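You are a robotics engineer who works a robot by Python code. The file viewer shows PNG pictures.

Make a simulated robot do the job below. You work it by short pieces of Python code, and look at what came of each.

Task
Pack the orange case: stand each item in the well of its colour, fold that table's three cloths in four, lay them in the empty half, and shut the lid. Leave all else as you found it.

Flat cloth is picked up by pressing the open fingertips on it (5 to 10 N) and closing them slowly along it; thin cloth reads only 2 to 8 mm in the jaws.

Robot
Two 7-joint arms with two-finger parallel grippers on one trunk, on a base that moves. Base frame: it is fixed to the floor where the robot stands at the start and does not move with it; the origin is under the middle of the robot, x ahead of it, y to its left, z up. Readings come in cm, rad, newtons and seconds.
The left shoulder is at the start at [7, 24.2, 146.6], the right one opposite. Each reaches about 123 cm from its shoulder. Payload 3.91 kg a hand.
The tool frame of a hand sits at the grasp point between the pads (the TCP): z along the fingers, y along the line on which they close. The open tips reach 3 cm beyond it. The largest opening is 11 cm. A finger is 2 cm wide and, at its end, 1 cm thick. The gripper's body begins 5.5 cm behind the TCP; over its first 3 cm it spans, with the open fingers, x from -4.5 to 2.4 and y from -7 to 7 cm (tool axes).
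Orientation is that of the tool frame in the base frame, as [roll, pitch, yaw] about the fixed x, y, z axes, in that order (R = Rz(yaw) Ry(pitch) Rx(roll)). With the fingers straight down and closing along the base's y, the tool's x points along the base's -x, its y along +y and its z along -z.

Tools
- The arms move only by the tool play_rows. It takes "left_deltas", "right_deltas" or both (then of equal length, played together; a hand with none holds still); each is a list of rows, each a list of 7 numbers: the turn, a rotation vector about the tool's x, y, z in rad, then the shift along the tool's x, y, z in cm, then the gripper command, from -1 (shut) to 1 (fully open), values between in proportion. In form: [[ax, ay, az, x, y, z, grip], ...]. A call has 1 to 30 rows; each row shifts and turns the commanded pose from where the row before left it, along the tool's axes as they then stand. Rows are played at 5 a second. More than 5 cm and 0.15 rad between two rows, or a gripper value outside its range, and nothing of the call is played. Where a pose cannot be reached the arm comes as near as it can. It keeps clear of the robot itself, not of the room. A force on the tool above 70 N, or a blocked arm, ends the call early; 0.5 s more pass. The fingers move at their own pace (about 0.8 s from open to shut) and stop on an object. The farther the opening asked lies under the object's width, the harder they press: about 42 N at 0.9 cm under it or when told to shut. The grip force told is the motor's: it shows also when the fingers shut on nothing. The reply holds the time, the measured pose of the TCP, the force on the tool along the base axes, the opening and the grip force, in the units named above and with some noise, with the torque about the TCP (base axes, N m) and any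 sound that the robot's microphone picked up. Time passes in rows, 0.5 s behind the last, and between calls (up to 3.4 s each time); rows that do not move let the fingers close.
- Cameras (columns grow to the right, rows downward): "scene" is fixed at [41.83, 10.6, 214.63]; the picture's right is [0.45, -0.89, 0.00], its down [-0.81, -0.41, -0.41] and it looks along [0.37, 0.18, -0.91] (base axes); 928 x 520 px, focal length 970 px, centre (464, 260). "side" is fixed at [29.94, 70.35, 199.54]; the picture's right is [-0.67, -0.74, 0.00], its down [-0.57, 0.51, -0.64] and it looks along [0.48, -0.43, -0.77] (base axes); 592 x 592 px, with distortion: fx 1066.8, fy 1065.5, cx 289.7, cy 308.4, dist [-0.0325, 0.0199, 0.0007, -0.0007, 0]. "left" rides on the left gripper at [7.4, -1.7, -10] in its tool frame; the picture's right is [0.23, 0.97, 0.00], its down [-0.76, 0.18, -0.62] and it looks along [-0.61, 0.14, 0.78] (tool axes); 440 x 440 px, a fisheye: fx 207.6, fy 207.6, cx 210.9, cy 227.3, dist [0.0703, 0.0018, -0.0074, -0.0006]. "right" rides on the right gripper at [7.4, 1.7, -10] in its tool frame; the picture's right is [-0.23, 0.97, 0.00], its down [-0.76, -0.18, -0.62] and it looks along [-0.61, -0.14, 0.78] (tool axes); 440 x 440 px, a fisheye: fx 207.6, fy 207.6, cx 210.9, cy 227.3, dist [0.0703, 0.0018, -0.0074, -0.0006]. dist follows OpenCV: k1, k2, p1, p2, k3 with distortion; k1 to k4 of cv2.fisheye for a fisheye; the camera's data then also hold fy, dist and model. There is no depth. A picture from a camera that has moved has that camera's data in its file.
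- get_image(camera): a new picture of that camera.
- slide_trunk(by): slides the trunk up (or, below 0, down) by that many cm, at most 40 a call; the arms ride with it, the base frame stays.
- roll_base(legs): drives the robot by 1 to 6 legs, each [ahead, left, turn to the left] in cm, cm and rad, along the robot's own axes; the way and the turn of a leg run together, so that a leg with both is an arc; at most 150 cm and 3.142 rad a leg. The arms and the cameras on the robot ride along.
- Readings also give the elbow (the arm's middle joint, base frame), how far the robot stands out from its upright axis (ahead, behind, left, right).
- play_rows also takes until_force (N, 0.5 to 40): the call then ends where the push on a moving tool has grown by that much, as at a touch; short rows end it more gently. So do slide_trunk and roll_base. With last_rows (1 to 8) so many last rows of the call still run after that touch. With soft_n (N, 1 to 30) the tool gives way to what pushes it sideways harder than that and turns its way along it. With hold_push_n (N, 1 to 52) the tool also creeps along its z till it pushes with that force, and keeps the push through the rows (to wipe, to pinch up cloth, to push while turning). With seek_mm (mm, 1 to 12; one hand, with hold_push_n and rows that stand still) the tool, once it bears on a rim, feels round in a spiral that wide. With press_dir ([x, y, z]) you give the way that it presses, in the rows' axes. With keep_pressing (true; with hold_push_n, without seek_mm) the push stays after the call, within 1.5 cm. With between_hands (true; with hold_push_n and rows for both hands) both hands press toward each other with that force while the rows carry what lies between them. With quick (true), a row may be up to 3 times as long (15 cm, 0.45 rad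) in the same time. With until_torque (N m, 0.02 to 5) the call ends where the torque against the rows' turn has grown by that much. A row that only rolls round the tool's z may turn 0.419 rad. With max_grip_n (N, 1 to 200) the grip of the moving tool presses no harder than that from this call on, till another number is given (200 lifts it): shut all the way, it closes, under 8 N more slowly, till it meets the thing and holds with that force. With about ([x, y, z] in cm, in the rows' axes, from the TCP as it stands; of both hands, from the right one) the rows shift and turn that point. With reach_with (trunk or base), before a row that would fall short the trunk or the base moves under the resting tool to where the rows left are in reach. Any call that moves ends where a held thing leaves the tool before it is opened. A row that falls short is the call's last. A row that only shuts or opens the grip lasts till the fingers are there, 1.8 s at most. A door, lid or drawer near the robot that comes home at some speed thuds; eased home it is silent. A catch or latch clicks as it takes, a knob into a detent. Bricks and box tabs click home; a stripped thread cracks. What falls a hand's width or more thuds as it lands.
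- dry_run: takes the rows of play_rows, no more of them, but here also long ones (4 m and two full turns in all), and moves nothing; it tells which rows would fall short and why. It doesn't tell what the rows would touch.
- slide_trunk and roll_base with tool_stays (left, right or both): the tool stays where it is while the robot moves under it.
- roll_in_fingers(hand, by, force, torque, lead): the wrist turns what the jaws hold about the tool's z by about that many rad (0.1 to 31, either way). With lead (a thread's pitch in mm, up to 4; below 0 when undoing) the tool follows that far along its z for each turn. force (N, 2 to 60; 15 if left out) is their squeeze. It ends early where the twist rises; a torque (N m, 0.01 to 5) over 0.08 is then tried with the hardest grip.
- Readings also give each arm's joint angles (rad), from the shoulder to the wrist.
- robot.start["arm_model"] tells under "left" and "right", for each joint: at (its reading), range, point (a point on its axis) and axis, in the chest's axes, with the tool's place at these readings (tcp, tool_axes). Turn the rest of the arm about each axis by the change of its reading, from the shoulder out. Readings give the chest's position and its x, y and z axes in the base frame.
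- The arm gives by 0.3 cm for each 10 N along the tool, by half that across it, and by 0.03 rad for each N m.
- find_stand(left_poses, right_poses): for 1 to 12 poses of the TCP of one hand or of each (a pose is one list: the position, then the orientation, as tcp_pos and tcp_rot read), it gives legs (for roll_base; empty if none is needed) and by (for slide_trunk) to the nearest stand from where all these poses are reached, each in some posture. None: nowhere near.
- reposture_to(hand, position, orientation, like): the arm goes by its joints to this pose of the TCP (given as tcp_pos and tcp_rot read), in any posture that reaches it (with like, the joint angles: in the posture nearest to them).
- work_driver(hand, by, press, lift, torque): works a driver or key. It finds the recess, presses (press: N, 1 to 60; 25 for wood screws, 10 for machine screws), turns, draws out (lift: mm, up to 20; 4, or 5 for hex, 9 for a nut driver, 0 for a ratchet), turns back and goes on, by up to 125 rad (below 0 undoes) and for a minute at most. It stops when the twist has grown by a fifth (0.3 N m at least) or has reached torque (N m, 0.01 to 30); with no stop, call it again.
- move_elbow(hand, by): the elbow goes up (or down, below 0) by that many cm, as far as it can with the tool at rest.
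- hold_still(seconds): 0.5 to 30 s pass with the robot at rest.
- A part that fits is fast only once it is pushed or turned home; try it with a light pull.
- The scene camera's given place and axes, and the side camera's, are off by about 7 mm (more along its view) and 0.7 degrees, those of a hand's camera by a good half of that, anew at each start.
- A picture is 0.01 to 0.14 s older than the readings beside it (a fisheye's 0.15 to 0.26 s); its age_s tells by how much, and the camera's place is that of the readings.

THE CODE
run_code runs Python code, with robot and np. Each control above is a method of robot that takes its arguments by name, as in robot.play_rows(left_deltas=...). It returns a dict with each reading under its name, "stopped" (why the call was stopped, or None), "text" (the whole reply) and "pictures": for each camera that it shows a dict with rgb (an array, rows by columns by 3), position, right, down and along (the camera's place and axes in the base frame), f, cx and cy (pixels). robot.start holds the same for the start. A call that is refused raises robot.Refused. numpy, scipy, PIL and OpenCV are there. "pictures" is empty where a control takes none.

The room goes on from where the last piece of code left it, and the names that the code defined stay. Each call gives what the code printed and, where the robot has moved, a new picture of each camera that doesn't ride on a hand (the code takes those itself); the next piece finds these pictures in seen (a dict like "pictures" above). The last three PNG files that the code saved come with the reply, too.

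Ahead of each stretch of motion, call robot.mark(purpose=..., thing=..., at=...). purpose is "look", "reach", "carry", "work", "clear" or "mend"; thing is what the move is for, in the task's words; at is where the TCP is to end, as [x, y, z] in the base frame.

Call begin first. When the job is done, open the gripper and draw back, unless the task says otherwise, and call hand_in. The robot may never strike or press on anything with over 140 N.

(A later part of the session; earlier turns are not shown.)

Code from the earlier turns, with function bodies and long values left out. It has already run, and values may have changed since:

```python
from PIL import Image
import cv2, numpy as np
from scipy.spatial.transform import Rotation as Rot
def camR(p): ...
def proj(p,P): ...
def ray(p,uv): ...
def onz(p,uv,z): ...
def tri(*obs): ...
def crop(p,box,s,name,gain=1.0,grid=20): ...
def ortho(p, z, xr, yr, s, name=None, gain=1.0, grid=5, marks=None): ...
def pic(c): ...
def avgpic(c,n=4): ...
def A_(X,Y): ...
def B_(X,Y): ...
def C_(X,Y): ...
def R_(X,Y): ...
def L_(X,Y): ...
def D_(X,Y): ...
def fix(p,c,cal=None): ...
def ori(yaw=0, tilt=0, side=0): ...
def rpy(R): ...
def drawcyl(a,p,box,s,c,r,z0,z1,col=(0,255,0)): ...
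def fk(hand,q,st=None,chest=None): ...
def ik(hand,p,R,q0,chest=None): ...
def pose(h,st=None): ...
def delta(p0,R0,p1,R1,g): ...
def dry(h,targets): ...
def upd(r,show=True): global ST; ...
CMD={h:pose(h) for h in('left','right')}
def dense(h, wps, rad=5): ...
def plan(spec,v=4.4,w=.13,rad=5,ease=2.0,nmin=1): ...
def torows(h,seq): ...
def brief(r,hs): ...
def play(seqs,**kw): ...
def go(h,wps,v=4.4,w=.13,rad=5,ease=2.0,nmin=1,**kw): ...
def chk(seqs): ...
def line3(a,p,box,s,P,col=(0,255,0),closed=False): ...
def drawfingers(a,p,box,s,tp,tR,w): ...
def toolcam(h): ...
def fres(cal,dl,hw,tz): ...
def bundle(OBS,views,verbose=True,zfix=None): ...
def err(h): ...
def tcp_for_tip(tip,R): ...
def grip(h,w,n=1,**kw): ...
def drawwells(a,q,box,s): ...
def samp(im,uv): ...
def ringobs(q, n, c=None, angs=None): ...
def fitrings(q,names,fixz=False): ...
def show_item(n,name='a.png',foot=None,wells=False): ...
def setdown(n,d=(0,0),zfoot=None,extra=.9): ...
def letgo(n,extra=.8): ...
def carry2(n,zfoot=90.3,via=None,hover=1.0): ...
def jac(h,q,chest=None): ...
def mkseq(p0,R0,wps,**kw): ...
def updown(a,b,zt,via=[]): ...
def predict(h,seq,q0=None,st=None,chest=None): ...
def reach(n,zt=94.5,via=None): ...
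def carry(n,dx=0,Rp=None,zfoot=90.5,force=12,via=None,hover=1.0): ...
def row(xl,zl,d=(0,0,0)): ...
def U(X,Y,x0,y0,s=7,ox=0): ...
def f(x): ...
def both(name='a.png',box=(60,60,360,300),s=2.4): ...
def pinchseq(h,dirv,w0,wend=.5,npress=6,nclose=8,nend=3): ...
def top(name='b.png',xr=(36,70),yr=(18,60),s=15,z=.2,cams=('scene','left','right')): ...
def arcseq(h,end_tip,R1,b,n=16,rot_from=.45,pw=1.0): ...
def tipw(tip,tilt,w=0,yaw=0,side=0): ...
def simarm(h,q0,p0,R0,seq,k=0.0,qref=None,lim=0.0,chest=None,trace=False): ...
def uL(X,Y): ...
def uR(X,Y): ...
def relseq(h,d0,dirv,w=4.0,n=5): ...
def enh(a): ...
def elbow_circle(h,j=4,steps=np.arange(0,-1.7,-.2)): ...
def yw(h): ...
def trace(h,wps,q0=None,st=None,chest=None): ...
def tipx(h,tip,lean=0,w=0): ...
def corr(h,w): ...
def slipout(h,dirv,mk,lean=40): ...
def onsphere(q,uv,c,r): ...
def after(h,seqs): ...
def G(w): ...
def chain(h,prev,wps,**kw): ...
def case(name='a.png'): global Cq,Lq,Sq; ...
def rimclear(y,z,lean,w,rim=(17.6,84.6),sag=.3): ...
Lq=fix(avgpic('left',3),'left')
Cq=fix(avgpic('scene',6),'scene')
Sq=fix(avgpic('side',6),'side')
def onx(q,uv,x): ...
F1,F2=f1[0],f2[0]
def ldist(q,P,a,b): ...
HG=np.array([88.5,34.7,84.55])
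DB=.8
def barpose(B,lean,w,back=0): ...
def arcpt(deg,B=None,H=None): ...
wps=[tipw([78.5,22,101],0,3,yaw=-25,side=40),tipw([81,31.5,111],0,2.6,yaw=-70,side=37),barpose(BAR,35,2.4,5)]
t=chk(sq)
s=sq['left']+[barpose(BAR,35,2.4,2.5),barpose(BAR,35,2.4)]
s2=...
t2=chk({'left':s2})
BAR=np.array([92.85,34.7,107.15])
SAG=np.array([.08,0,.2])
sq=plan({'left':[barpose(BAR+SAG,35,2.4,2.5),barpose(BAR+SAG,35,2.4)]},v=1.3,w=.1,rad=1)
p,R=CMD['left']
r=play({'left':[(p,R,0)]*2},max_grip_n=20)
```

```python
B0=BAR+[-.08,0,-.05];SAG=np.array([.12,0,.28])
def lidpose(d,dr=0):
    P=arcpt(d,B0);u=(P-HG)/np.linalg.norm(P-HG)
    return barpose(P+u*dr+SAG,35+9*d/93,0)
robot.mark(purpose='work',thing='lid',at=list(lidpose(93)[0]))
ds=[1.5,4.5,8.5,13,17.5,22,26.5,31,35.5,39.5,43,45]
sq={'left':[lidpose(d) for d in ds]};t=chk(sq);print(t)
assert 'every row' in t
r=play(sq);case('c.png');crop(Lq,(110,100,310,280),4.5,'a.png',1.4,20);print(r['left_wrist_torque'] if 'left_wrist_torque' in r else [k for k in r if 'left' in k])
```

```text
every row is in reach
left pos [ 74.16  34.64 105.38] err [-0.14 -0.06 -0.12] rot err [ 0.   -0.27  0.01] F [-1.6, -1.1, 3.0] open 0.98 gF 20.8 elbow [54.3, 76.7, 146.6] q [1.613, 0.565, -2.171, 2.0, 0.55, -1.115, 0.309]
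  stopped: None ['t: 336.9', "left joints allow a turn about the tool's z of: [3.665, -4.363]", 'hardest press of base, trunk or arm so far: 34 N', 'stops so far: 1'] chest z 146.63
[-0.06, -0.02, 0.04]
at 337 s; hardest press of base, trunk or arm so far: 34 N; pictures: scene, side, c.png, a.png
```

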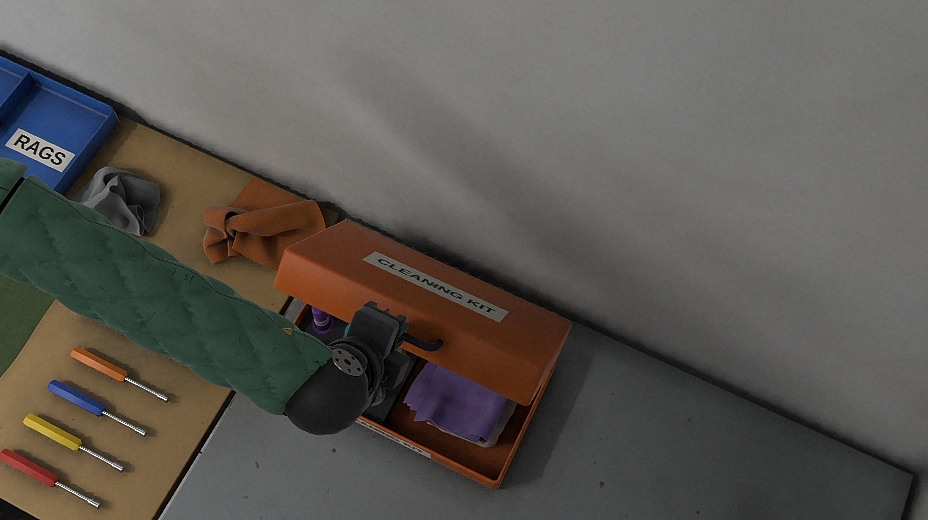

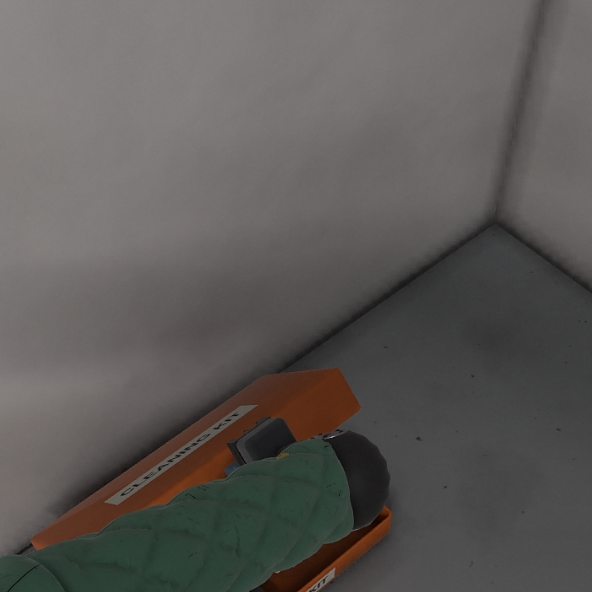

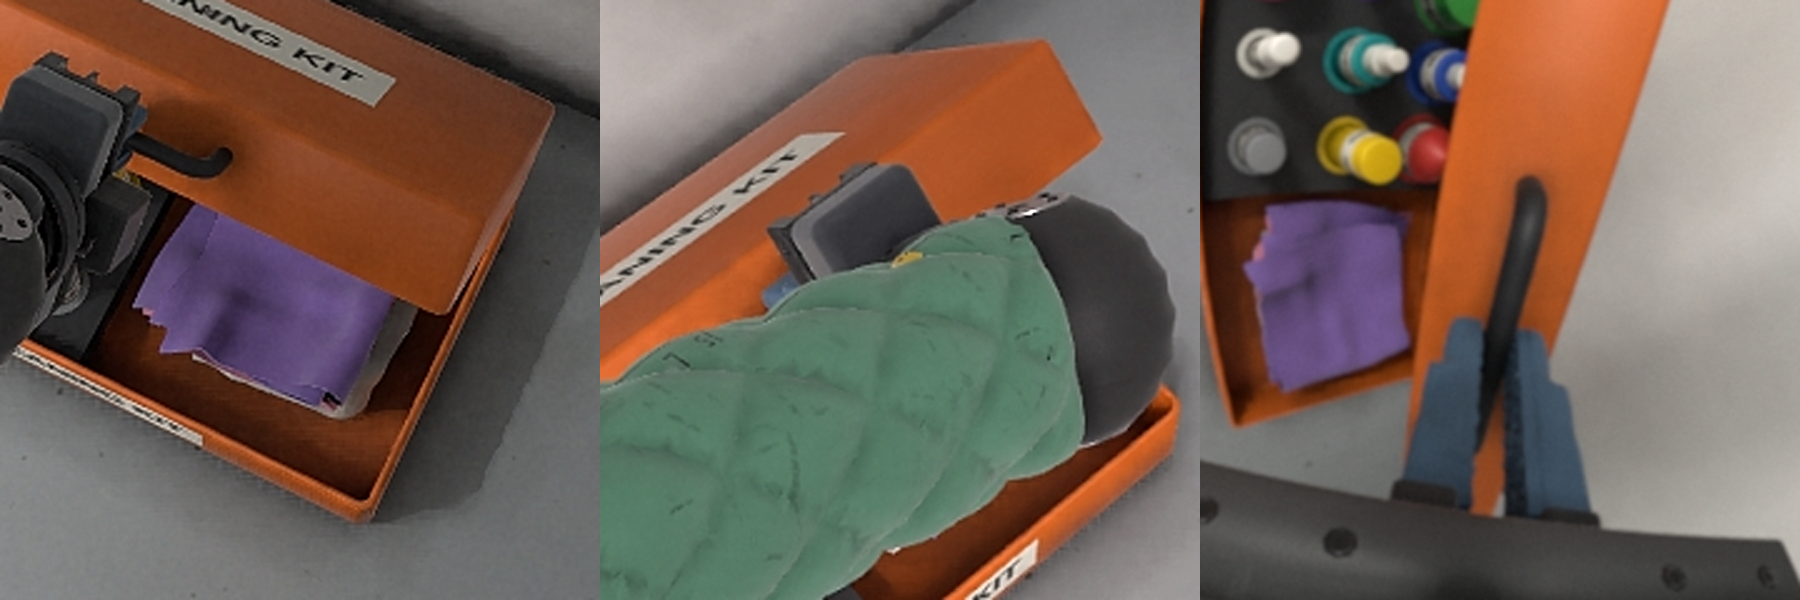

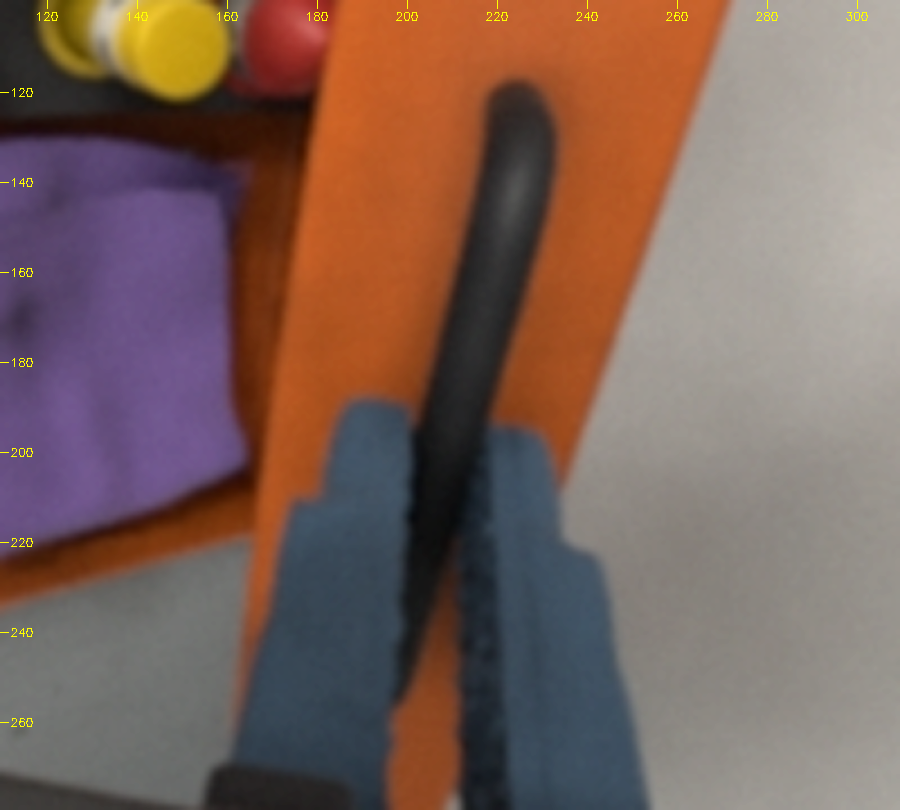

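```python
ds=[47,50.5,55,59.5,64,68.5,73,77,80.5,83.5,86,88,89]
sq={'left':[lidpose(d) for d in ds]};t=chk(sq);print(t)
assert 'every row' in t
r=play(sq)
F0=np.array(r['left_wrist_force']);print(F0)
if np.linalg.norm(F0)<9 and not r['stopped']:
    r=play({'left':[lidpose(d) for d in np.arange(89.6,96,.6)]},until_force=6)
case('c.png');crop(Lq,(60,60,360,300),3,'a.png',1.4,0)
```

```text
every row is in reach
left pos [64.51 34.62 90.86] err [-0.12 -0.08 -0.23] rot err [-0.29 -0.31  0.13] F [-0.3, -3.3, -0.2] open 0.98 gF 20.4 elbow [52.4, 76.3, 132.7] q [1.318, 0.555, -2.194, 1.998, 0.166, -1.253, 0.48]
  stopped: None ['t: 339.8', "left joints allow a turn about the tool's z of: [3.84, -4.363]", 'hardest press of base, trunk or arm so far: 34 N', 'stops so far: 1'] chest z 146.63
[-0.3 -3.3 -0.2]
left pos [64.31 34.62 89.73] err [ 0.08 -0.08  1.28] rot err [-0.4  -0.07  0.18] F [0.0, -3.4, 3.8] open 0.98 gF 20.3 elbow [52.2, 76.2, 131.7] q [1.295, 0.553, -2.19, 1.983, 0.143, -1.253, 0.485]
  stopped: stopped in row 8 (left hand): the force on the tool changed by as much as was asked; the commanded pose now lies on the row's line, as far along as the tool got ['t: 341.8', "left joints allow a turn about the tool's z of: [3.84, -4.363]", 'hardest press of base, trunk or arm so far: 34 N', 'stops so far: 1', "stopped in row 8 (left hand): the force on the tool changed by as much as was asked; the commanded pose now lies on the row's line, as far along as the tool got"] chest z 146.63
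at 342 s; hardest press of base, trunk or arm so far: 34 N; pictures: scene, side, c.png, a.png
```

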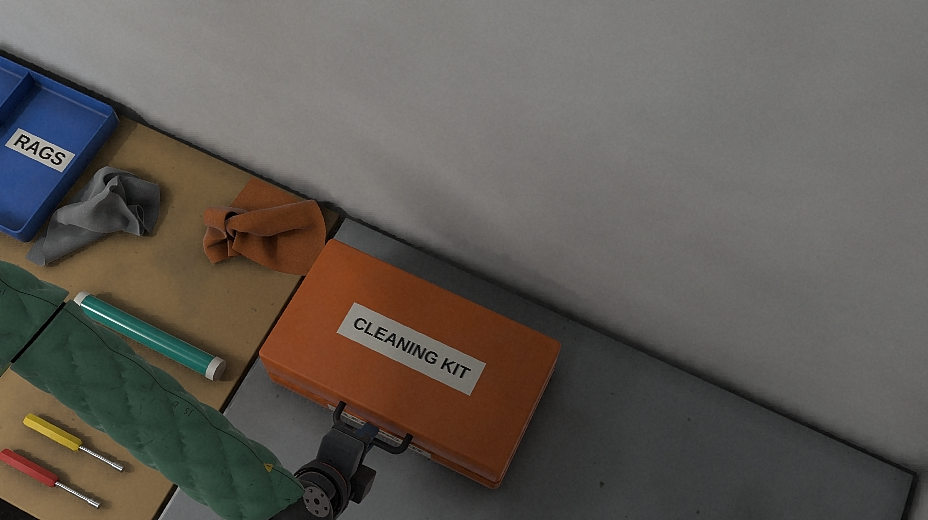

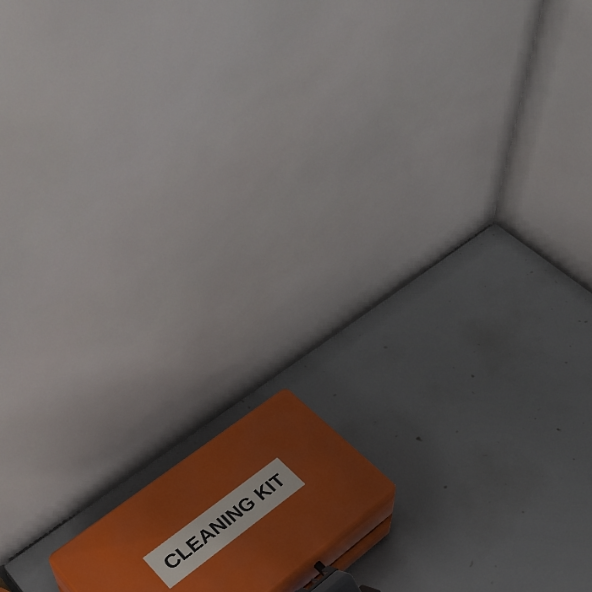

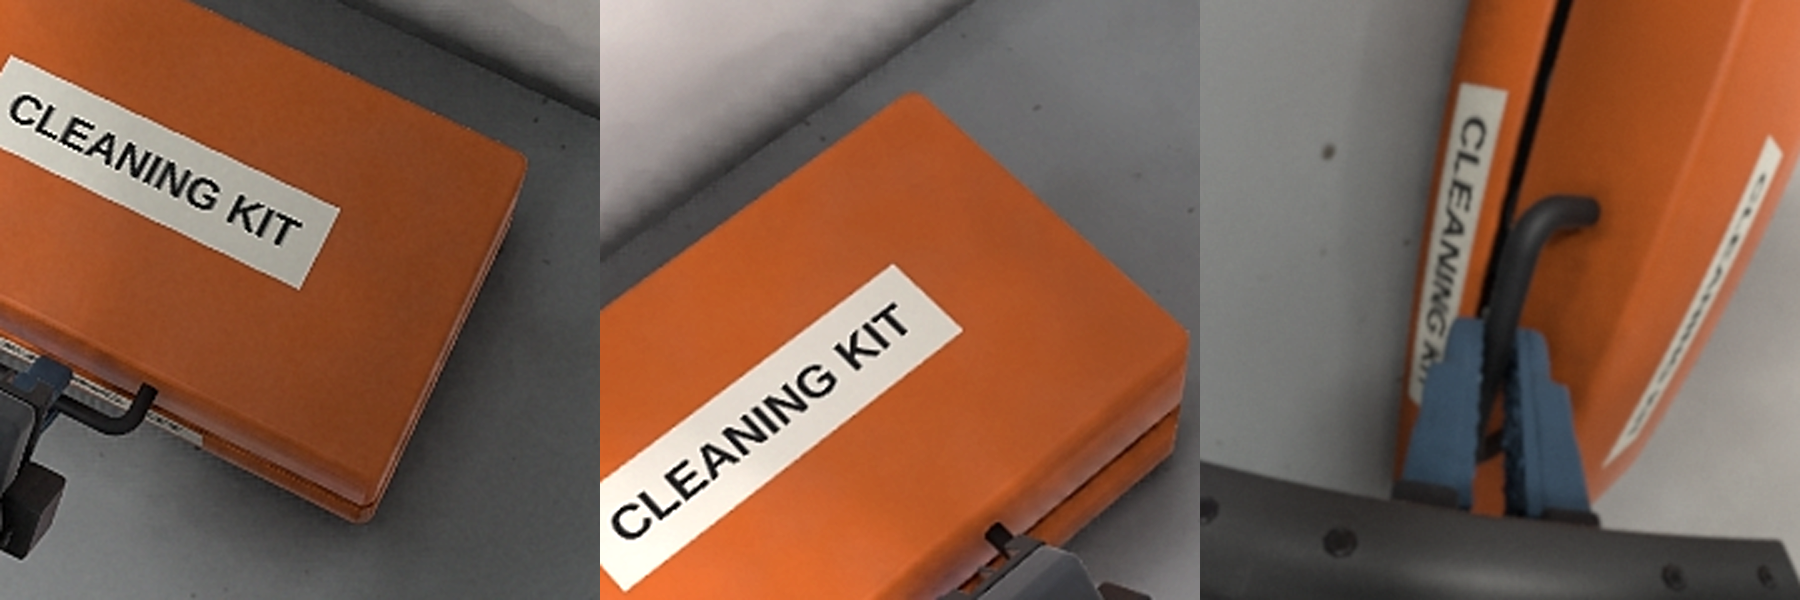

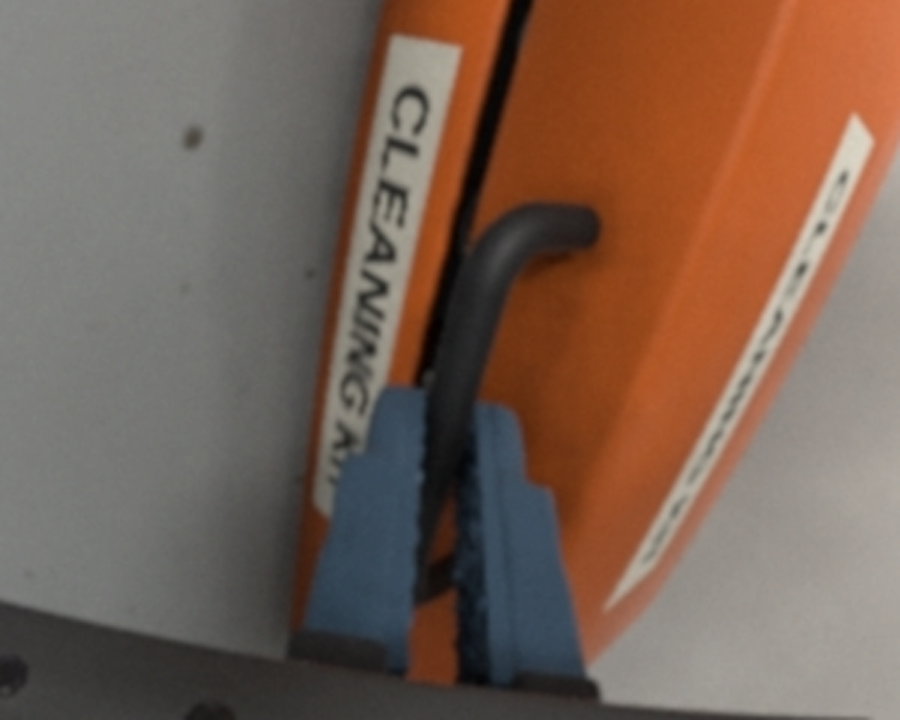

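```python
Cq=fix(avgpic('scene',6),'scene');Sq=fix(avgpic('side',6),'side');Lq=fix(avgpic('left',6),'left')
def onx(q,uv,x):
    d=ray(q,uv);return q['position']+d*(x-q['position'][0])/d[0]
# front face rectified from the hand camera
def face(q,x=68.4,yr=(24,54),zr=(79,92),s=36):
    ys=np.arange(yr[1],yr[0],-1/s);zs=np.arange(zr[1],zr[0],-1/s);Yg,Zg=np.meshgrid(ys,zs)
    P=np.c_[np.full(Yg.size,x),Yg.ravel(),Zg.ravel()];uv=np.array(proj(q,P),np.float32).reshape(*Yg.shape,2)
    im=cv2.remap(np.clip(q['rgb']*1.5,0,255).astype(np.uint8),uv[...,0],uv[...,1],cv2.INTER_CUBIC)
    for z in range(zr[0]+1,zr[1]):
        v=int((zr[1]-z)*s);cv2.line(im,(0,v),(40,v),(255,255,0),1);cv2.putText(im,str(z),(42,v+4),0,.45,(255,255,0),1)
    return im
Image.fromarray(np.vstack([face(Lq),face(Cq,yr=(12,42)),face(Sq,yr=(12,42))])).save('a.png')
for n,c,s_ in (('label far-right',(486.5,363),(277.5,457.5)),('label near-right',(470.5,395.5),(305,483.5)),('label far-left',(354,302),(143.5,558)),('label near-left',(336.5,333),(170,588.5))):
    print(n,tri((Cq,c),(Sq,s_)))
print(r['text'])
```

```text
label far-right (array([81.29, 24.64, 90.16]), [0.06, 0.06])
label near-right (array([76.34, 24.6 , 90.25]), [0.01, 0.01])
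label far-left (array([81.1 , 44.68, 90.42]), [0.04, 0.04])
label near-left (array([76.19, 44.66, 90.34]), [0.04, 0.04])
t: 341.8
left_tcp_pos: [64.31, 34.62, 89.73]
left_tcp_rot: [2.368, 0.007, 1.574]
left_wrist_force: [0.0, -3.4, 3.8]
left_wrist_torque: [-0.17, -0.04, -0.04]
left_opening: 0.98
left_gripper_force: 20.3
left_joint angles: [1.295, 0.553, -2.19, 1.983, 0.143, -1.253, 0.485]
left_elbow: [52.2, 76.2, 131.7]
right_tcp_pos: [35.57, -20.03, 94.81]
right_tcp_rot: [2.637, -0.004, 1.571]
right_wrist_force: [-0.1, -1.2, -0.9]
right_wrist_torque: [0.14, -0.07, 0.08]
right_opening: 7.03
right_gripper_force: 0.1
right_joint angles: [-0.688, 0.264, 0.436, 2.386, 0.529, -1.272, 1.478]
right_elbow: [-23.3, -13.9, 104.6]
left joints allow a turn about the tool's z of: [3.84, -4.363]
trunk travel left (down, up): [-91.2, 2.8]
robot x, y, heading: [-0.13, 26.3, -0.0]
stands out: [68.0, 31.0, 59.0, 51.0]
chest position: [0.63, 25.94, 146.63]
chest axes: [[1.0, 0.001, -0.0044], [-0.001, 1.0, 0.0008], [0.0044, -0.0008, 1.0]]
hardest press of base, trunk or arm so far: 34 N
stops so far: 1
stopped in row 8 (left hand): the force on the tool changed by as much as was asked; the commanded pose now lies on the row's line, as far along as the tool got
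at 342 s; hardest press of base, trunk or arm so far: 34 N; pictures: a.png
```

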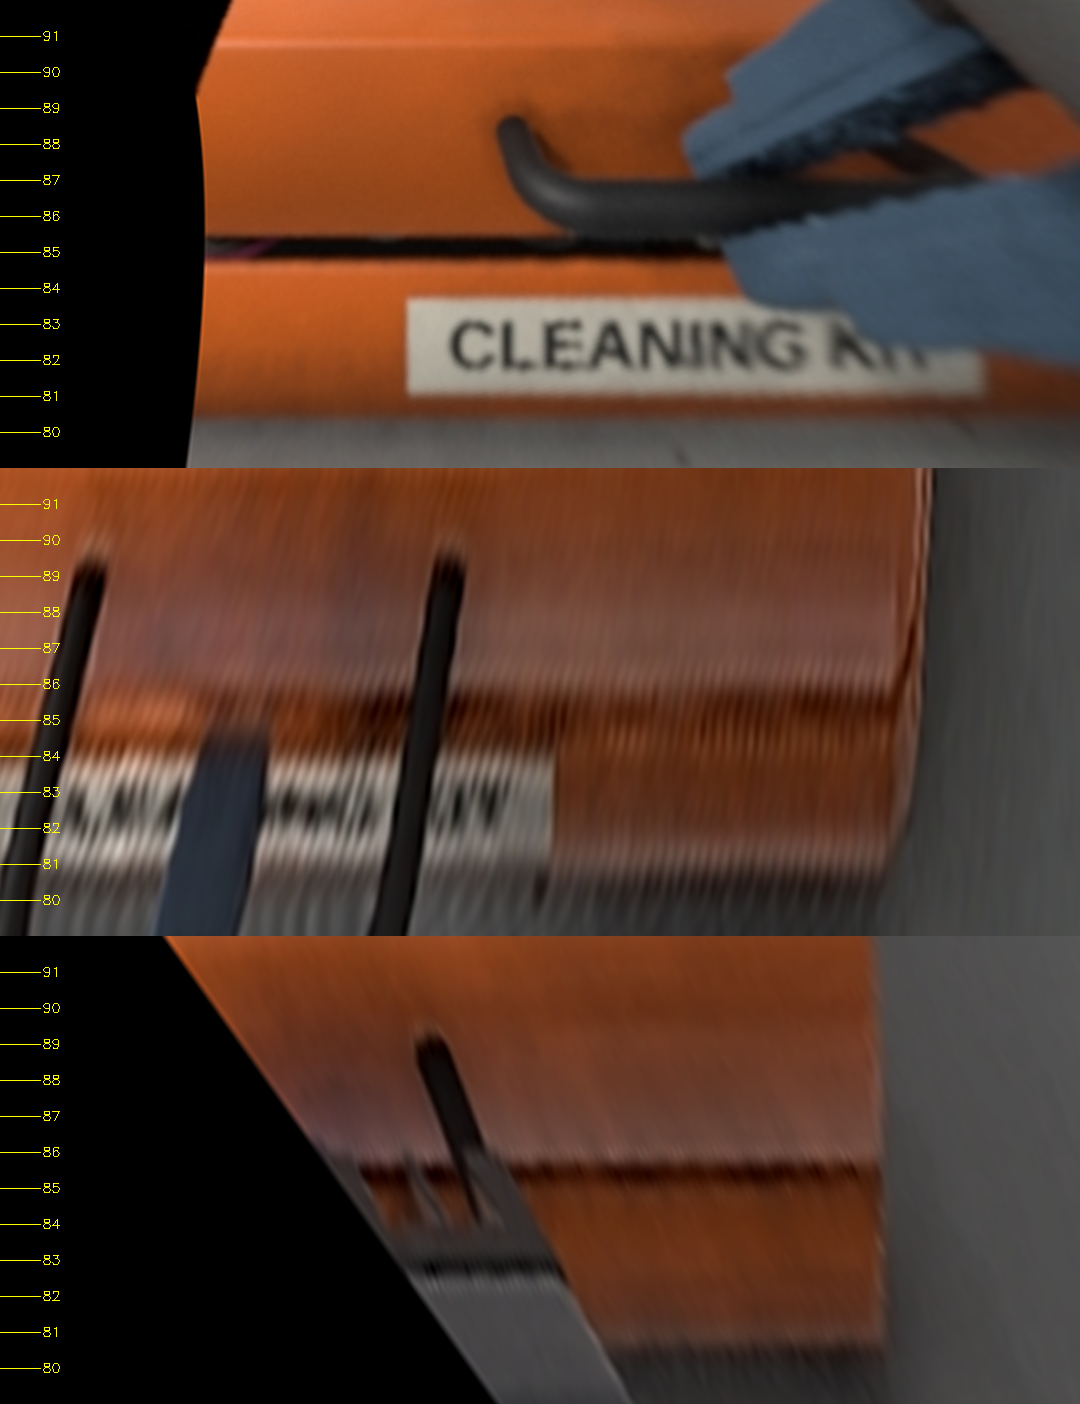

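```python
p,R=CMD['left'];R=lidpose(93)[1];p=p+[.12,.08,.1]
seq=[(p+np.array([-.012,0,-.15])*k,R,0) for k in range(1,12)]
r=play({'left':seq},until_force=18,max_grip_n=35)
case('c.png');Image.fromarray(face(Lq)).save('a.png')
```

```text
left pos [64.2  34.62 88.88] err [-0.1  -0.08  0.7 ] rot err [-0.29 -0.21  0.01] F [-0.7, -3.6, 1.1] open 0.94 gF 41.5 elbow [52.01, 76.1, 131.0] q [1.279, 0.552, -2.187, 1.97, 0.134, -1.251, 0.482]
  stopped: stopped in row 11 (left hand): the force on the tool changed by as much as was asked; the commanded pose now lies on the row's line, as far along as the tool got ['t: 344.8', "left joints allow a turn about the tool's z of: [3.84, -4.363]", 'heard: click', 'hardest press of base, trunk or arm so far: 34 N', 'stops so far: 1', "stopped in row 11 (left hand): the force on the tool changed by as much as was asked; the commanded pose now lies on the row's line, as far along as the tool got"] chest z 146.61
at 345 s; hardest press of base, trunk or arm so far: 34 N; pictures: scene, side, c.png, a.png
```

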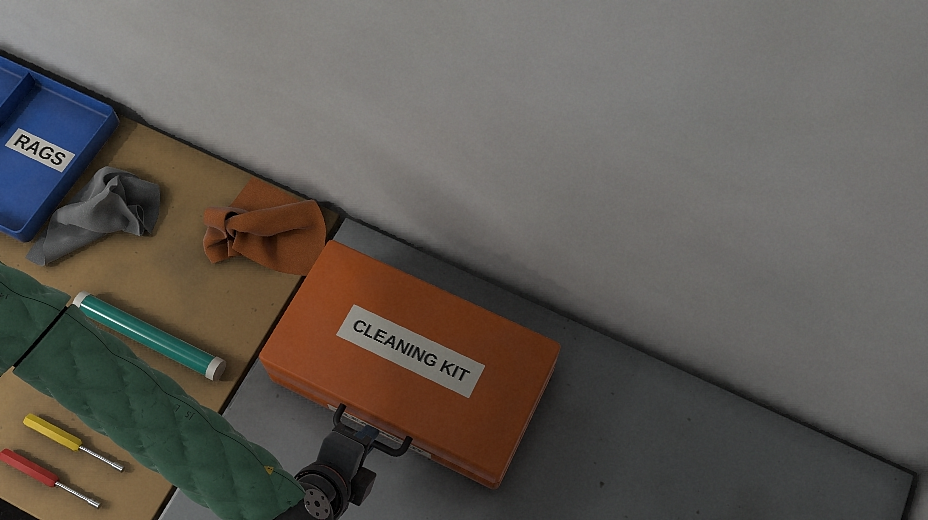

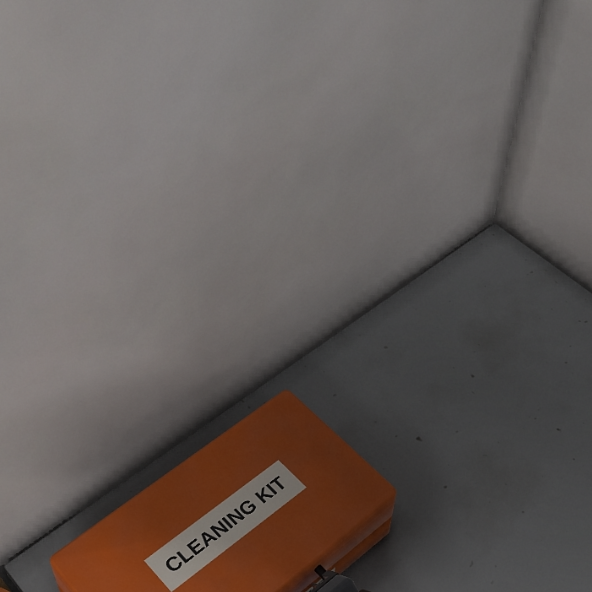

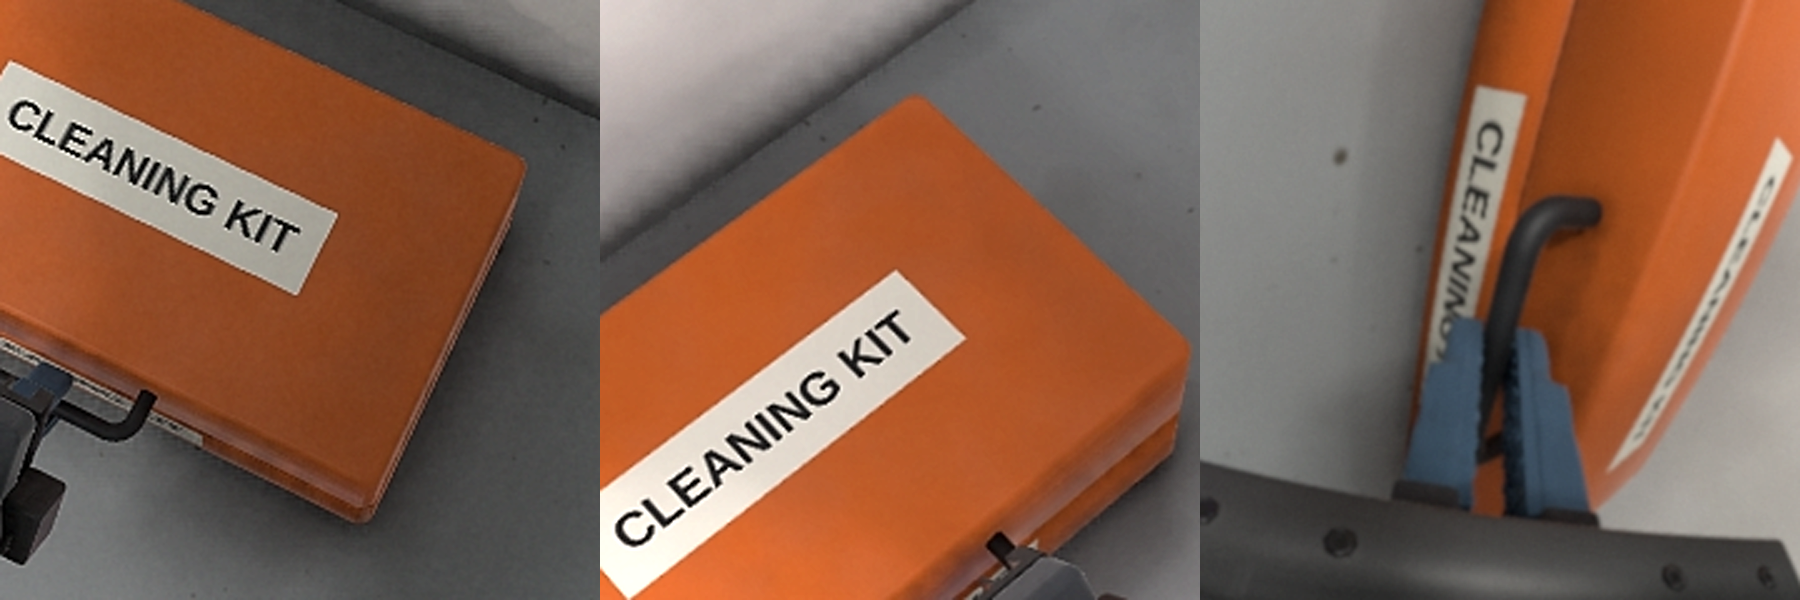

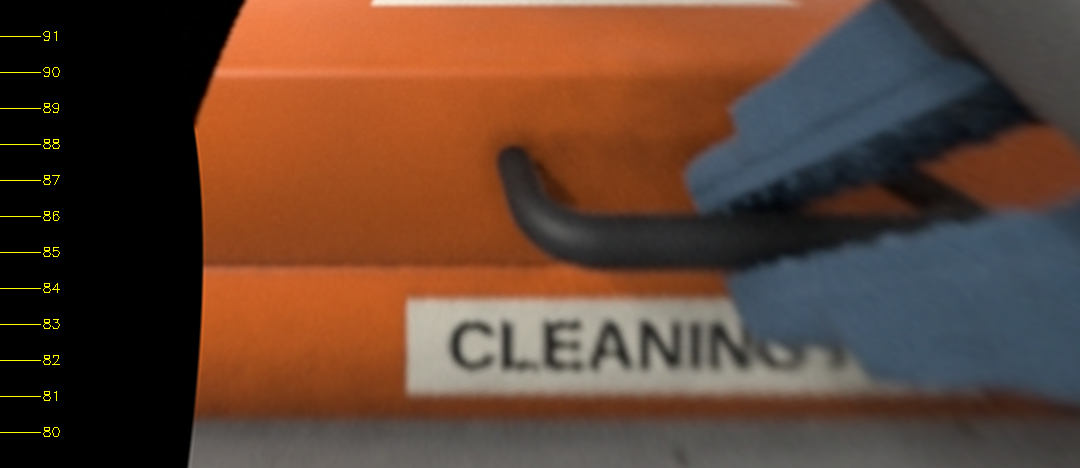

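```python
p,R=CMD['left'];z=R[:,2]
seq=[(p,R,1.6),(p,R,2.0),(p,R,2.0),(p-z*1.0,R,2.0),(p-z*2.8,R,2.1),(p-z*5.3,R,2.8),(p-z*8.3,R,5),(p-z*11.3,R,8),(p-z*13.8,R,11),(p-z*15.3,R,11),(p-z*15.8,R,11)]
sq={'left':seq};t=chk(sq);print(t)
assert 'every row' in t
robot.mark(purpose='clear',thing='lid',at=list(seq[-1][0]))
r=play(sq,max_grip_n=200)
case('c.png');Image.fromarray(face(Lq,yr=(14,56),s=26)).save('a.png')
both('b.png',box=(0,0,440,440),s=1.7);
```

```text
every row is in reach
left pos [ 53.47  34.78 100.25] err [0.29 0.11 0.04] rot err [ 0.8   0.4  -0.29] F [-0.2, 0.0, 0.2] open 10.99 gF 0.0 elbow [51.5, 78.9, 134.9] q [1.358, 0.611, -2.185, 2.314, 0.182, -1.51, 0.478]
  stopped: None ['t: 347.5', "left joints allow a turn about the tool's z of: [3.84, -4.363]", 'hardest press of base, trunk or arm so far: 34 N', 'stops so far: 1'] chest z 146.63
at 348 s; hardest press of base, trunk or arm so far: 34 N; pictures: scene, side, c.png, a.png, b.png
```

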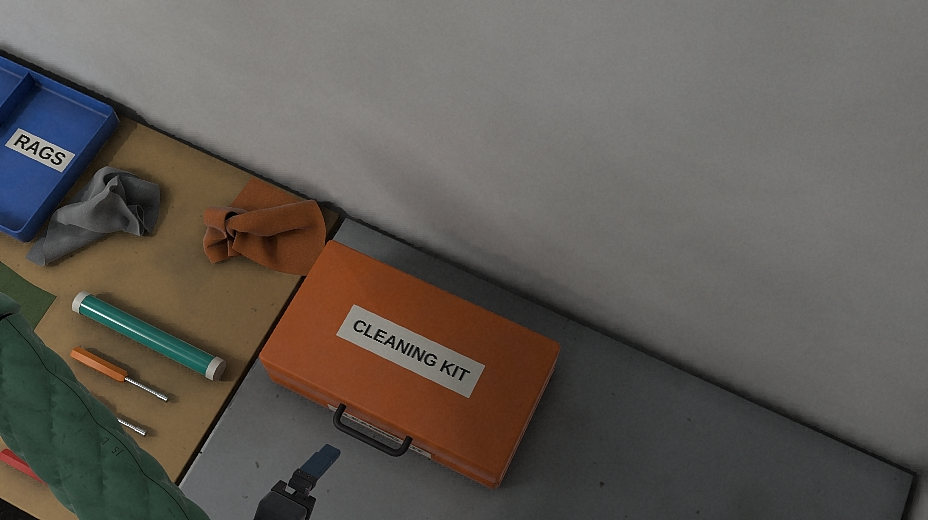

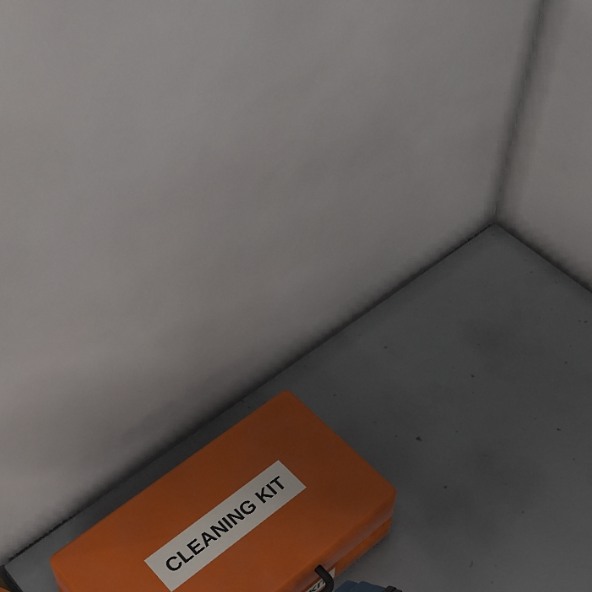

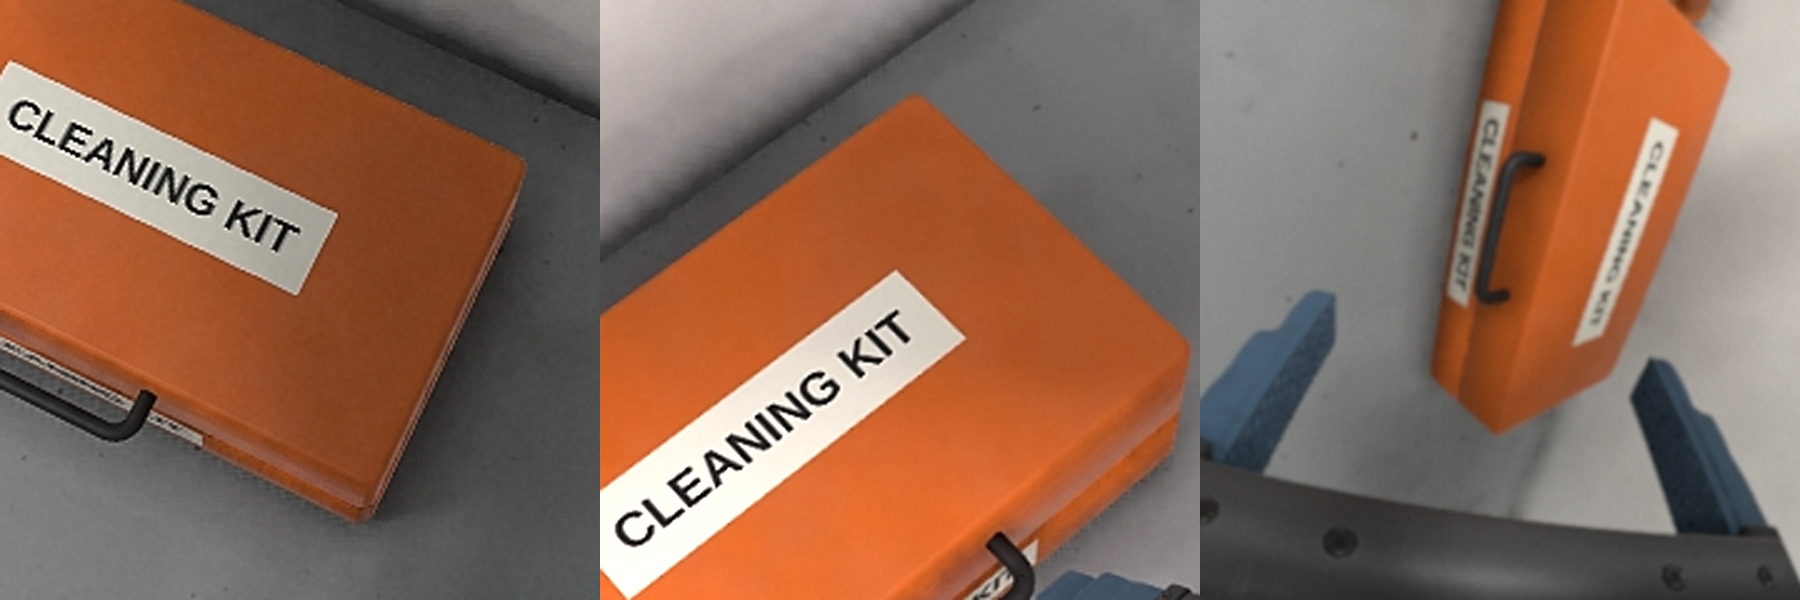

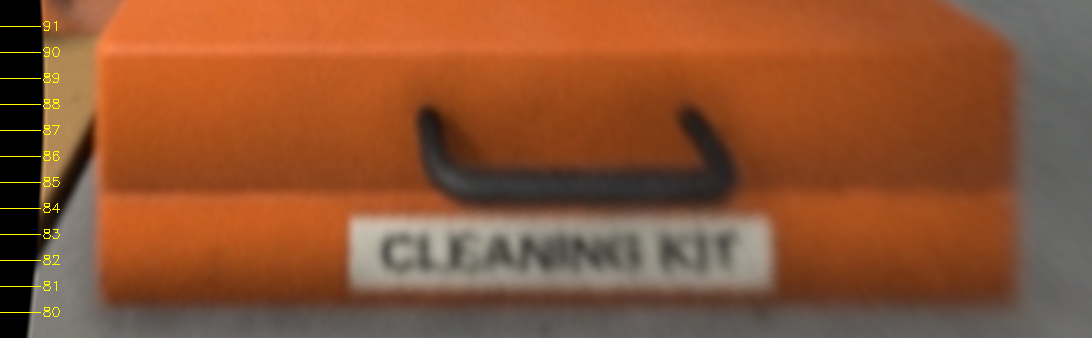

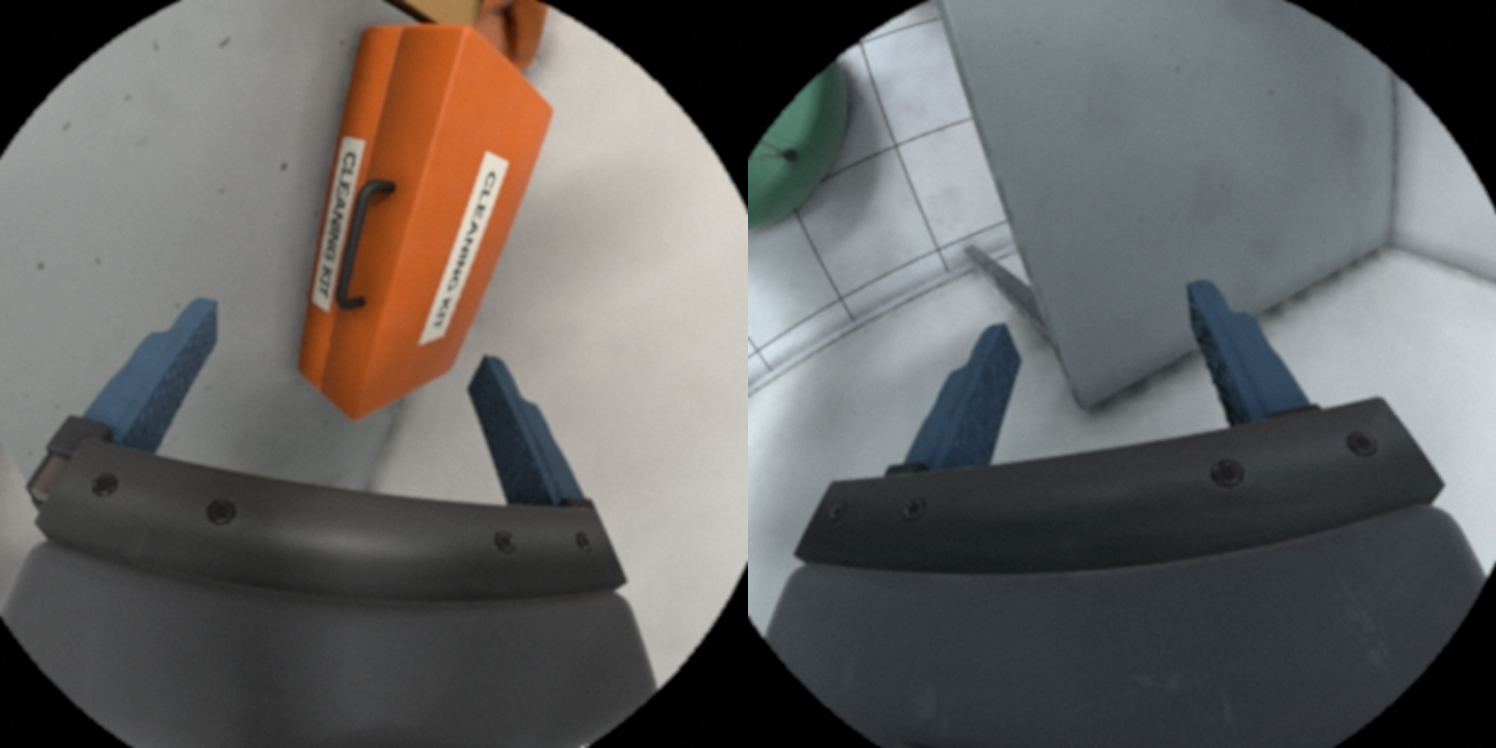

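Request:
hand_in()

```text
Handed in.
```

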